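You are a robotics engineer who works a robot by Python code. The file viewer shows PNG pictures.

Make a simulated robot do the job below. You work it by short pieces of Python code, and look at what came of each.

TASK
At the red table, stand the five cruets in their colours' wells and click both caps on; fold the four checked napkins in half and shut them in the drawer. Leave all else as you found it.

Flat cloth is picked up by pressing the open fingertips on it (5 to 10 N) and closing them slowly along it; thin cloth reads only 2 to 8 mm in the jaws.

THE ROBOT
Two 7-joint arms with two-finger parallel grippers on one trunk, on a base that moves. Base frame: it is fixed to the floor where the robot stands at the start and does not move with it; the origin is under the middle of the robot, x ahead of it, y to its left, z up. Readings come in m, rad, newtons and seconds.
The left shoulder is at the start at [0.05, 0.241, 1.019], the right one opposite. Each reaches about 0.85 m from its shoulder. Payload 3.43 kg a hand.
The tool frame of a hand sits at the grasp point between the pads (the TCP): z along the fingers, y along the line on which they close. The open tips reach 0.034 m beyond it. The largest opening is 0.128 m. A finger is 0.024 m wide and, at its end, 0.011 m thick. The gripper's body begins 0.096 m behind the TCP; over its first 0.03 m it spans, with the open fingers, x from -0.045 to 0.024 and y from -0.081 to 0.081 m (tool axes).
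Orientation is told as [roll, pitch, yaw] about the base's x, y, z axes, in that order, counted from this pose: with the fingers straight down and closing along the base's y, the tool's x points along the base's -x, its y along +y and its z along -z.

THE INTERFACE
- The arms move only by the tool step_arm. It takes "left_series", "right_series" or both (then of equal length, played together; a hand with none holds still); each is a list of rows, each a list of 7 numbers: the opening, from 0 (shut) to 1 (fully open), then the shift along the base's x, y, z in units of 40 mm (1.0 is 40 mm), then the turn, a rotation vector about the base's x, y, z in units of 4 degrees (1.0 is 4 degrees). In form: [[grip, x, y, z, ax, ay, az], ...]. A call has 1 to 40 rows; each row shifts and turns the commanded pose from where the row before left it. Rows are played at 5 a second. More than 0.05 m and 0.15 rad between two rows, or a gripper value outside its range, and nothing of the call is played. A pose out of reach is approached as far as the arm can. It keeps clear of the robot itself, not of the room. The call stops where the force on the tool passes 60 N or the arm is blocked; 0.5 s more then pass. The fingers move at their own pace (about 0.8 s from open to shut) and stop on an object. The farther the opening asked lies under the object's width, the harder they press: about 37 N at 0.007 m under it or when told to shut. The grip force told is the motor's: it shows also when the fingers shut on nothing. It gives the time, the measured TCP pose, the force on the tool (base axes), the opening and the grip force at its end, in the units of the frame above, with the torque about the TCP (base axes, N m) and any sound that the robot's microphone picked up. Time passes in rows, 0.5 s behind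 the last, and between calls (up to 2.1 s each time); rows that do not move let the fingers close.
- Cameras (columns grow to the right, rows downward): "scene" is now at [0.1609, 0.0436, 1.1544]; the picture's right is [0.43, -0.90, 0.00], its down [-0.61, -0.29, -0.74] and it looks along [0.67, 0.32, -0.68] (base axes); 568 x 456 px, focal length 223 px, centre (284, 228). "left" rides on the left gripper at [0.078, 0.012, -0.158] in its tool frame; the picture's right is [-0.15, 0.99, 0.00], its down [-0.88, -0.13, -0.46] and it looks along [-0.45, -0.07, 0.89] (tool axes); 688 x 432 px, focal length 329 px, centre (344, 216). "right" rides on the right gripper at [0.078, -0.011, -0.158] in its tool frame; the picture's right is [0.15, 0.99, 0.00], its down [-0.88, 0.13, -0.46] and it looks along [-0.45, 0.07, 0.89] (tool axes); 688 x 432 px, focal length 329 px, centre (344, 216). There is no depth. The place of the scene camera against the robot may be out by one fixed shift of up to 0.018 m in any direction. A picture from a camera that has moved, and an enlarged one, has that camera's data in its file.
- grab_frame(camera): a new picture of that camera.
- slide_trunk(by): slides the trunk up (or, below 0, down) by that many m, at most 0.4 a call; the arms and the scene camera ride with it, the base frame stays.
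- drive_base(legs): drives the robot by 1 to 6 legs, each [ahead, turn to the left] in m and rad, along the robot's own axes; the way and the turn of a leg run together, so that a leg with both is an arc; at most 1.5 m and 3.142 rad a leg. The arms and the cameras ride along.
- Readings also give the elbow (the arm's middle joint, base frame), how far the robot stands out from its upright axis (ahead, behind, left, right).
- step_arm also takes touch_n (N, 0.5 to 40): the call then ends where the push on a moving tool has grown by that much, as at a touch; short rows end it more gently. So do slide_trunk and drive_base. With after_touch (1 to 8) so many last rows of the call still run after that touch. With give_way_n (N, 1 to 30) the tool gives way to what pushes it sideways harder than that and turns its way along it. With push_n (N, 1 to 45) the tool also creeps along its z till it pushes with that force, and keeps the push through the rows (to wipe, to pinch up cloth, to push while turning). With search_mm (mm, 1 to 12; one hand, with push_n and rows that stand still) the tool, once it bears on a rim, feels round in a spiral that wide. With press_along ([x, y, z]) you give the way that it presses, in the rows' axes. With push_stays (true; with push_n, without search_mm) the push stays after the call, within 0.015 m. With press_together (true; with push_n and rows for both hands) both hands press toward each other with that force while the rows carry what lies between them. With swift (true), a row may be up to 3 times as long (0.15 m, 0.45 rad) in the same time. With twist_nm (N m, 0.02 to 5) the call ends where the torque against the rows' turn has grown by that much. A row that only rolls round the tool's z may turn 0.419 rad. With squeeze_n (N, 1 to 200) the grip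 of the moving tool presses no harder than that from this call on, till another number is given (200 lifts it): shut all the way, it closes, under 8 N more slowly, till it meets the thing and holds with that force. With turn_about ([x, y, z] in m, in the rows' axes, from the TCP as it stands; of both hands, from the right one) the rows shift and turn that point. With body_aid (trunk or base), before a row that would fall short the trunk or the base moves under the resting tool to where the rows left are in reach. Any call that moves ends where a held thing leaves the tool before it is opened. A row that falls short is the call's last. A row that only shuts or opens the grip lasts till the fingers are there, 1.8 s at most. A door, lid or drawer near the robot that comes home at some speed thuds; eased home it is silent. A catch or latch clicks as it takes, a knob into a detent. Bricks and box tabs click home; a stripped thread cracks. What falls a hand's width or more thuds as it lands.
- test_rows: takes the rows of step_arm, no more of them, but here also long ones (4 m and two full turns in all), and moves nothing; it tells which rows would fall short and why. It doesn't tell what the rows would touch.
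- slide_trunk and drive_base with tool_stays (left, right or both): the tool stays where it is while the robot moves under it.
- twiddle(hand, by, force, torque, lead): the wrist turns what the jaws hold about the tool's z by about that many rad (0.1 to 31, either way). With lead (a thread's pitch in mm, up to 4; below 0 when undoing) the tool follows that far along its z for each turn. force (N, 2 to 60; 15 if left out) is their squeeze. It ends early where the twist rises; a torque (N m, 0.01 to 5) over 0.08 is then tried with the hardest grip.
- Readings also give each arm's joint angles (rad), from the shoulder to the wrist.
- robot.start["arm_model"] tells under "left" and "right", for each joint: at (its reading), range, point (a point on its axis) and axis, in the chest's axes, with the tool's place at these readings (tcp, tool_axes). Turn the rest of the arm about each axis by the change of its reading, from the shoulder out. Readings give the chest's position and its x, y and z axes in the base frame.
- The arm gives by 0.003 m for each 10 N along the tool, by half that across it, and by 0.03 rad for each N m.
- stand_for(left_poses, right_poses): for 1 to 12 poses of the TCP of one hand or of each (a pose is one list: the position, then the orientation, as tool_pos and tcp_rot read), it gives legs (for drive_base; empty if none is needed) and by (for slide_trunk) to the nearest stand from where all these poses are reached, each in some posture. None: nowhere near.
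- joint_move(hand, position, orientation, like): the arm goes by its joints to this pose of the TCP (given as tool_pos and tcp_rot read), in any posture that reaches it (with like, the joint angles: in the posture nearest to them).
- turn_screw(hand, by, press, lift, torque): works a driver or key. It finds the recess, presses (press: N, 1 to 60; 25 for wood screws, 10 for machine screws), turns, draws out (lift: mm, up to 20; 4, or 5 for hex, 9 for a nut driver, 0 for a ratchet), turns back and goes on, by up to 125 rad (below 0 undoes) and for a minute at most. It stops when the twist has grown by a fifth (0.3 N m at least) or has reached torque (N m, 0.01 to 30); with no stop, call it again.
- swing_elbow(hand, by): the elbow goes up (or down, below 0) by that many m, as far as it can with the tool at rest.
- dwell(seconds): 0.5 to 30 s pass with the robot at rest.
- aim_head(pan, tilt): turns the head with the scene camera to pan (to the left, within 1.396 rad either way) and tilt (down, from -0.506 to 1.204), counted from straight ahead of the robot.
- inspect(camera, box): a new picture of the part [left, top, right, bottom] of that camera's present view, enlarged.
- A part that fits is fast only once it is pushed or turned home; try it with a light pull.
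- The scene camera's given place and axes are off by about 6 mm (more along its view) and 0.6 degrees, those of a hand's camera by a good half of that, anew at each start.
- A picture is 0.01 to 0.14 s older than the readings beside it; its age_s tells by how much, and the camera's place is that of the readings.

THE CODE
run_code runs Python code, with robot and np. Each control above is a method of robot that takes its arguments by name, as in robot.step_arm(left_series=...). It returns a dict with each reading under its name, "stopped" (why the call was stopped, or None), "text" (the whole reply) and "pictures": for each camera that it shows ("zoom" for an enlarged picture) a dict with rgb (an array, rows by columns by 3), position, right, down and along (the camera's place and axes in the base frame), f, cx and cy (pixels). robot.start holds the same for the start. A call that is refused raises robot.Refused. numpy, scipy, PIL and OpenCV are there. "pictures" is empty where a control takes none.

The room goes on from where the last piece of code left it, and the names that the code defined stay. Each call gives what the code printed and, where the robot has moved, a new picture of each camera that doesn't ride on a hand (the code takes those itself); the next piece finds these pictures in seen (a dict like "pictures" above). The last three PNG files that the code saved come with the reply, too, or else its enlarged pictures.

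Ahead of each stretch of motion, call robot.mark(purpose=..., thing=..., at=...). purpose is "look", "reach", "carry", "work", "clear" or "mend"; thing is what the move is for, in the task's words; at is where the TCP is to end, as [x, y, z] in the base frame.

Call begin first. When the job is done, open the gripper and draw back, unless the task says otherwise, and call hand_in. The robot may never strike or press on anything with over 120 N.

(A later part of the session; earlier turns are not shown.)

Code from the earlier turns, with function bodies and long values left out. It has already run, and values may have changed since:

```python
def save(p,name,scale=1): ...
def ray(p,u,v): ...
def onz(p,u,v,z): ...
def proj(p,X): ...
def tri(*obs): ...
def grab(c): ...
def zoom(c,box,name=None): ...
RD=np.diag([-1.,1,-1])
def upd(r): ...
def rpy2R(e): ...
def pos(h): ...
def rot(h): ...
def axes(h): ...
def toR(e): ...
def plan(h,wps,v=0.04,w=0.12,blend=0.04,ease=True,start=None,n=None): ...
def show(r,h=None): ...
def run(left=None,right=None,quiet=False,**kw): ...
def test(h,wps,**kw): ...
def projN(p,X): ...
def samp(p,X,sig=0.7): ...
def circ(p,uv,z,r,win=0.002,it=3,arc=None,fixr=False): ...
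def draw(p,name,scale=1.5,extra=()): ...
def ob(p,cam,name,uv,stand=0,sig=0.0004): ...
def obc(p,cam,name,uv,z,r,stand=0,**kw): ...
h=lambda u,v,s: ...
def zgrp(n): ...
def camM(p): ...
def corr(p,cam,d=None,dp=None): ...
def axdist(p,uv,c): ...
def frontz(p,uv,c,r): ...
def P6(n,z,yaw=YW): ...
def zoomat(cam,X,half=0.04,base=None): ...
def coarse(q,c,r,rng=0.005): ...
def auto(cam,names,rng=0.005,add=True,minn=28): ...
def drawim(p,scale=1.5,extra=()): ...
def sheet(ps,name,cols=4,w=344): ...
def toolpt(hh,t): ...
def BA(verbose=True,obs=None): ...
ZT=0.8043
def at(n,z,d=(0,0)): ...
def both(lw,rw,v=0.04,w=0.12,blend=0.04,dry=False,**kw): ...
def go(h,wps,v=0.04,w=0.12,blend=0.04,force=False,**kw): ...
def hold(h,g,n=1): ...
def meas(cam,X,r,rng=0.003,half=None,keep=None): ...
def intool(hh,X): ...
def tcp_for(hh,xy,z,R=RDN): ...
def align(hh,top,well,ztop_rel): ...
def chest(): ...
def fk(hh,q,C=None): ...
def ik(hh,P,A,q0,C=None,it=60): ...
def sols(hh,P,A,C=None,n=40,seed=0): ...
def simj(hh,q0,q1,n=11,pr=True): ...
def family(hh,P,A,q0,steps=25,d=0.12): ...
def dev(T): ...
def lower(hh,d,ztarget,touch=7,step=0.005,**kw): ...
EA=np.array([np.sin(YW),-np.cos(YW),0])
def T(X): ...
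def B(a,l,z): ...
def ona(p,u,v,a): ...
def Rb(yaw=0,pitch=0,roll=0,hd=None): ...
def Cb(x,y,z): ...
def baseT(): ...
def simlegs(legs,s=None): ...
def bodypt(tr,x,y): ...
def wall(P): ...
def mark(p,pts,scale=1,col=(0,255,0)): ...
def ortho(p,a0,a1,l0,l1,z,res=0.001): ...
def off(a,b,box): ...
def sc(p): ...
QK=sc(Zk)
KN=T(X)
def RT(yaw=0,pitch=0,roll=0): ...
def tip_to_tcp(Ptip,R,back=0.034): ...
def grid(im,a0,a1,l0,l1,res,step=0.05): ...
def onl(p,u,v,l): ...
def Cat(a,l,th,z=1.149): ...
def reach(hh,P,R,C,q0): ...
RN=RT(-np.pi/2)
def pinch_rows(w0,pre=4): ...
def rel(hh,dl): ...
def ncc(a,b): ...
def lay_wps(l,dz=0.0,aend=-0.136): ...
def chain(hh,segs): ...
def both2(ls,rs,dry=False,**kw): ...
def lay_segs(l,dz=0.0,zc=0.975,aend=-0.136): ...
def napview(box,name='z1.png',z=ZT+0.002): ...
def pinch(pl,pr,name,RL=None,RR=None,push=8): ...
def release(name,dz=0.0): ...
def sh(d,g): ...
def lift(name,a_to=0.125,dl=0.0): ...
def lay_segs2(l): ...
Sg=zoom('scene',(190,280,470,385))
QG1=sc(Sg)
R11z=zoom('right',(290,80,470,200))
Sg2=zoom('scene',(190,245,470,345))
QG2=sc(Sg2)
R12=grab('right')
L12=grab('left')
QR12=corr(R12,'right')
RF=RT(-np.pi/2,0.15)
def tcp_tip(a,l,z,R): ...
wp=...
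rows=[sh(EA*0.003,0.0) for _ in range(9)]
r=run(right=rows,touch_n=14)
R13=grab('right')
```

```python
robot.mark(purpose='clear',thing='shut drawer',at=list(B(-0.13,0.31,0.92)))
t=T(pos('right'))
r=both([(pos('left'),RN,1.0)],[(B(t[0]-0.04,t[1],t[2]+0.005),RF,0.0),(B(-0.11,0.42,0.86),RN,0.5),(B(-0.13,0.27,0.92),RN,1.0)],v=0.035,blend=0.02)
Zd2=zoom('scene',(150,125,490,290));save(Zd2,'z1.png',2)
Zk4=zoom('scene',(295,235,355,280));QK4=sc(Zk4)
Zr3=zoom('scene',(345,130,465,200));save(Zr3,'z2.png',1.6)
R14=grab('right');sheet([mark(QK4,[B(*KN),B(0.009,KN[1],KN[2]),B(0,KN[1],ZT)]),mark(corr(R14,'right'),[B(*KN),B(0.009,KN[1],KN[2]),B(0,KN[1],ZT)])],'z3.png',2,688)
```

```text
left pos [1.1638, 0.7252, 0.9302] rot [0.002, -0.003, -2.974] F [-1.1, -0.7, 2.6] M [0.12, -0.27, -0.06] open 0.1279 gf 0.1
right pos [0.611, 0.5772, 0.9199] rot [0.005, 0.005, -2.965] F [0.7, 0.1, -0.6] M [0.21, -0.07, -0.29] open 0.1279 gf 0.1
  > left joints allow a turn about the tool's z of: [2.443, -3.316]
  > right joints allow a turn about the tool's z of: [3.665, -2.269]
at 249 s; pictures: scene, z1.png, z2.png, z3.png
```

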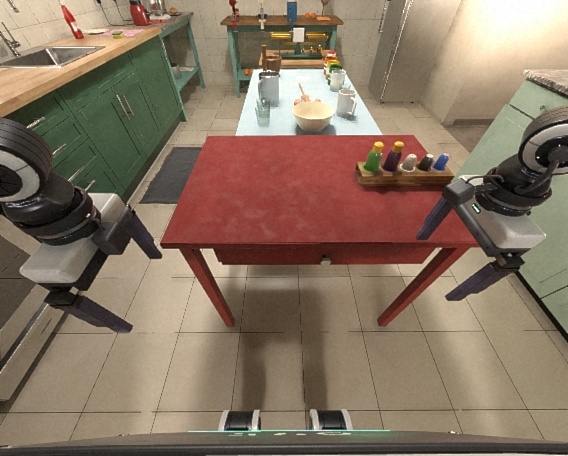

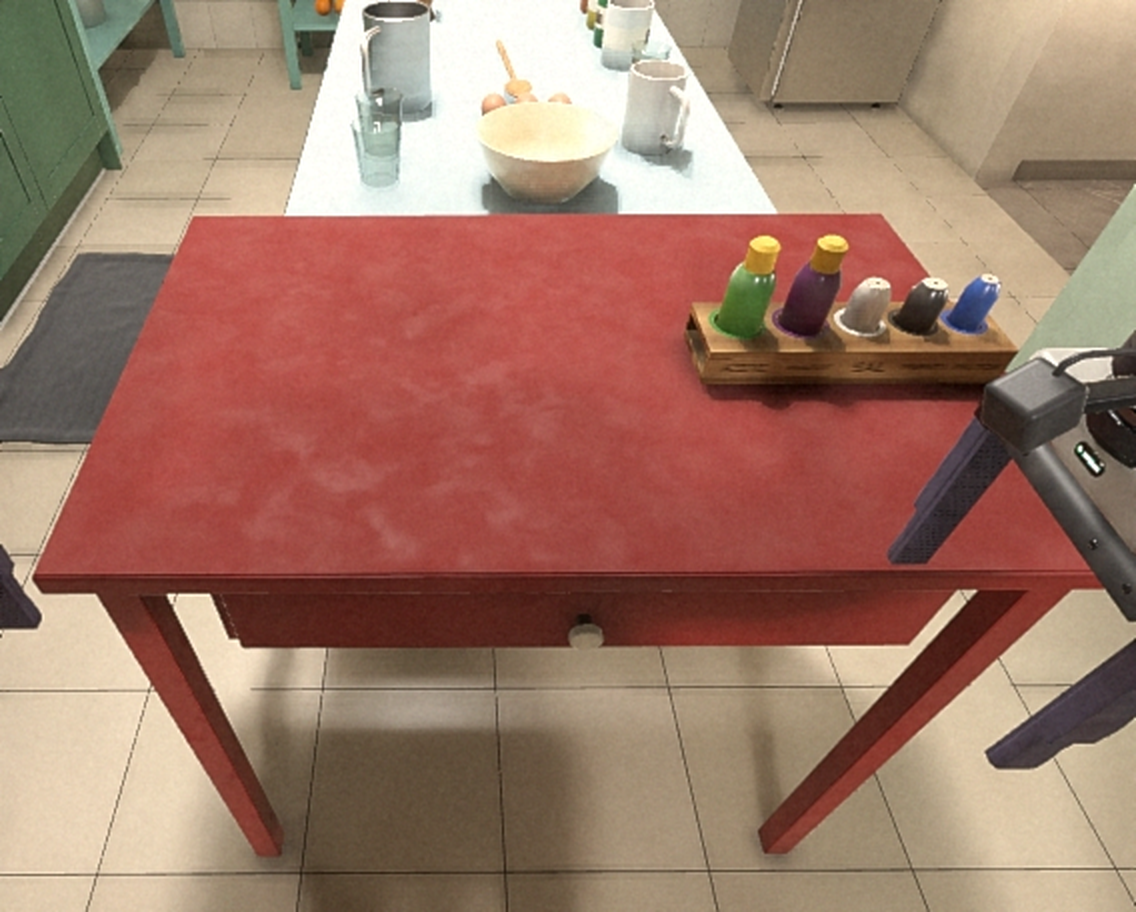

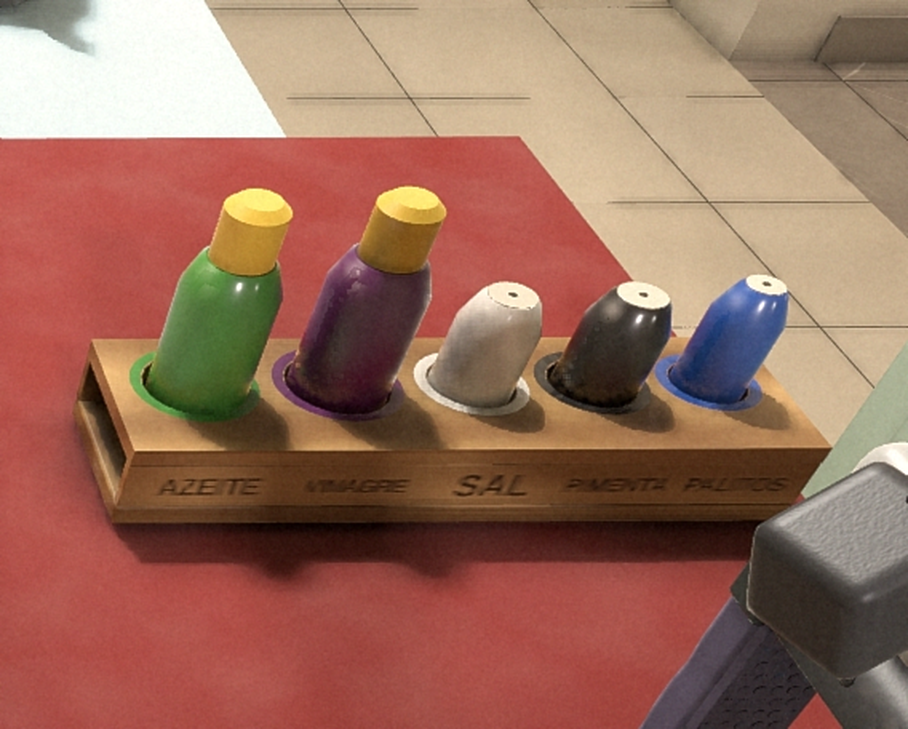

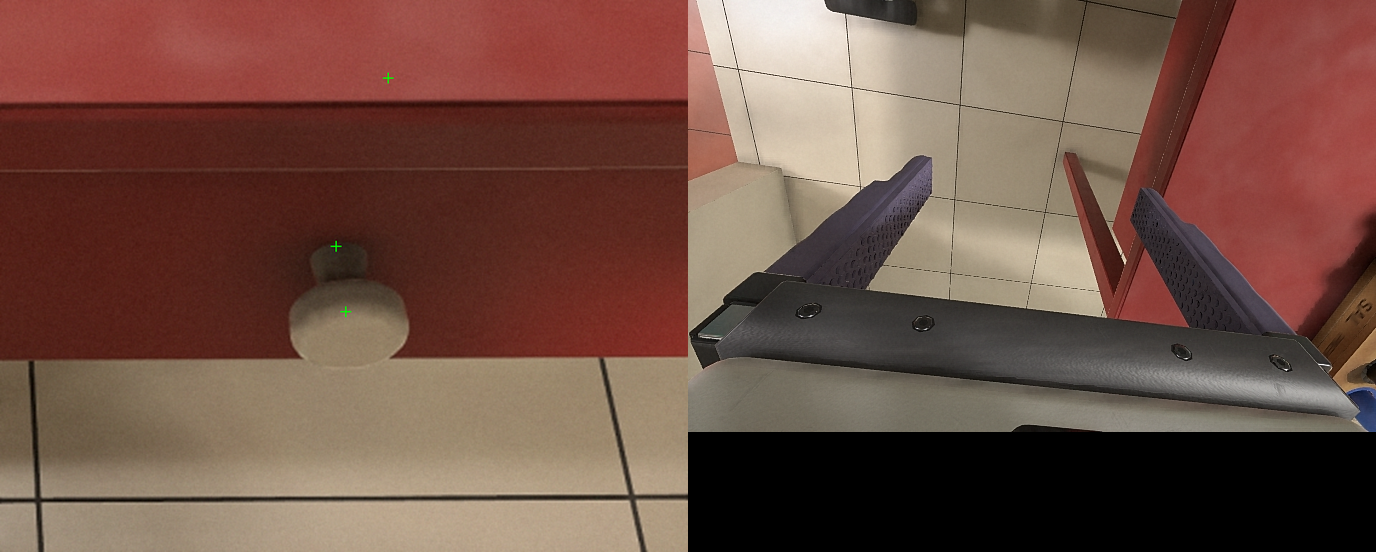

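```python
s=688/568
for nm,q,e,k,b in(('before',QK,h(417,122,1.5),h(417,392,1.5),h(600,428,1.5)),('after',QK4,h(349,102,s),h(349,324,s),h(500,358,s))):
    ea=T(onz(q,*e,0.80))[0];print(nm,'knob - edge',round(T(onz(q,*k,0.7202))[0]-ea,4),'front bottom - edge',round(T(onz(q,*b,0.671))[0]-ea,4))
```

```text
before knob - edge -0.0104 front bottom - edge 0.0091
after knob - edge -0.0111 front bottom - edge 0.0085
at 249 s; pictures: none, as the robot has not moved
```

Request:
hand_in()

```text
Handed in.
```

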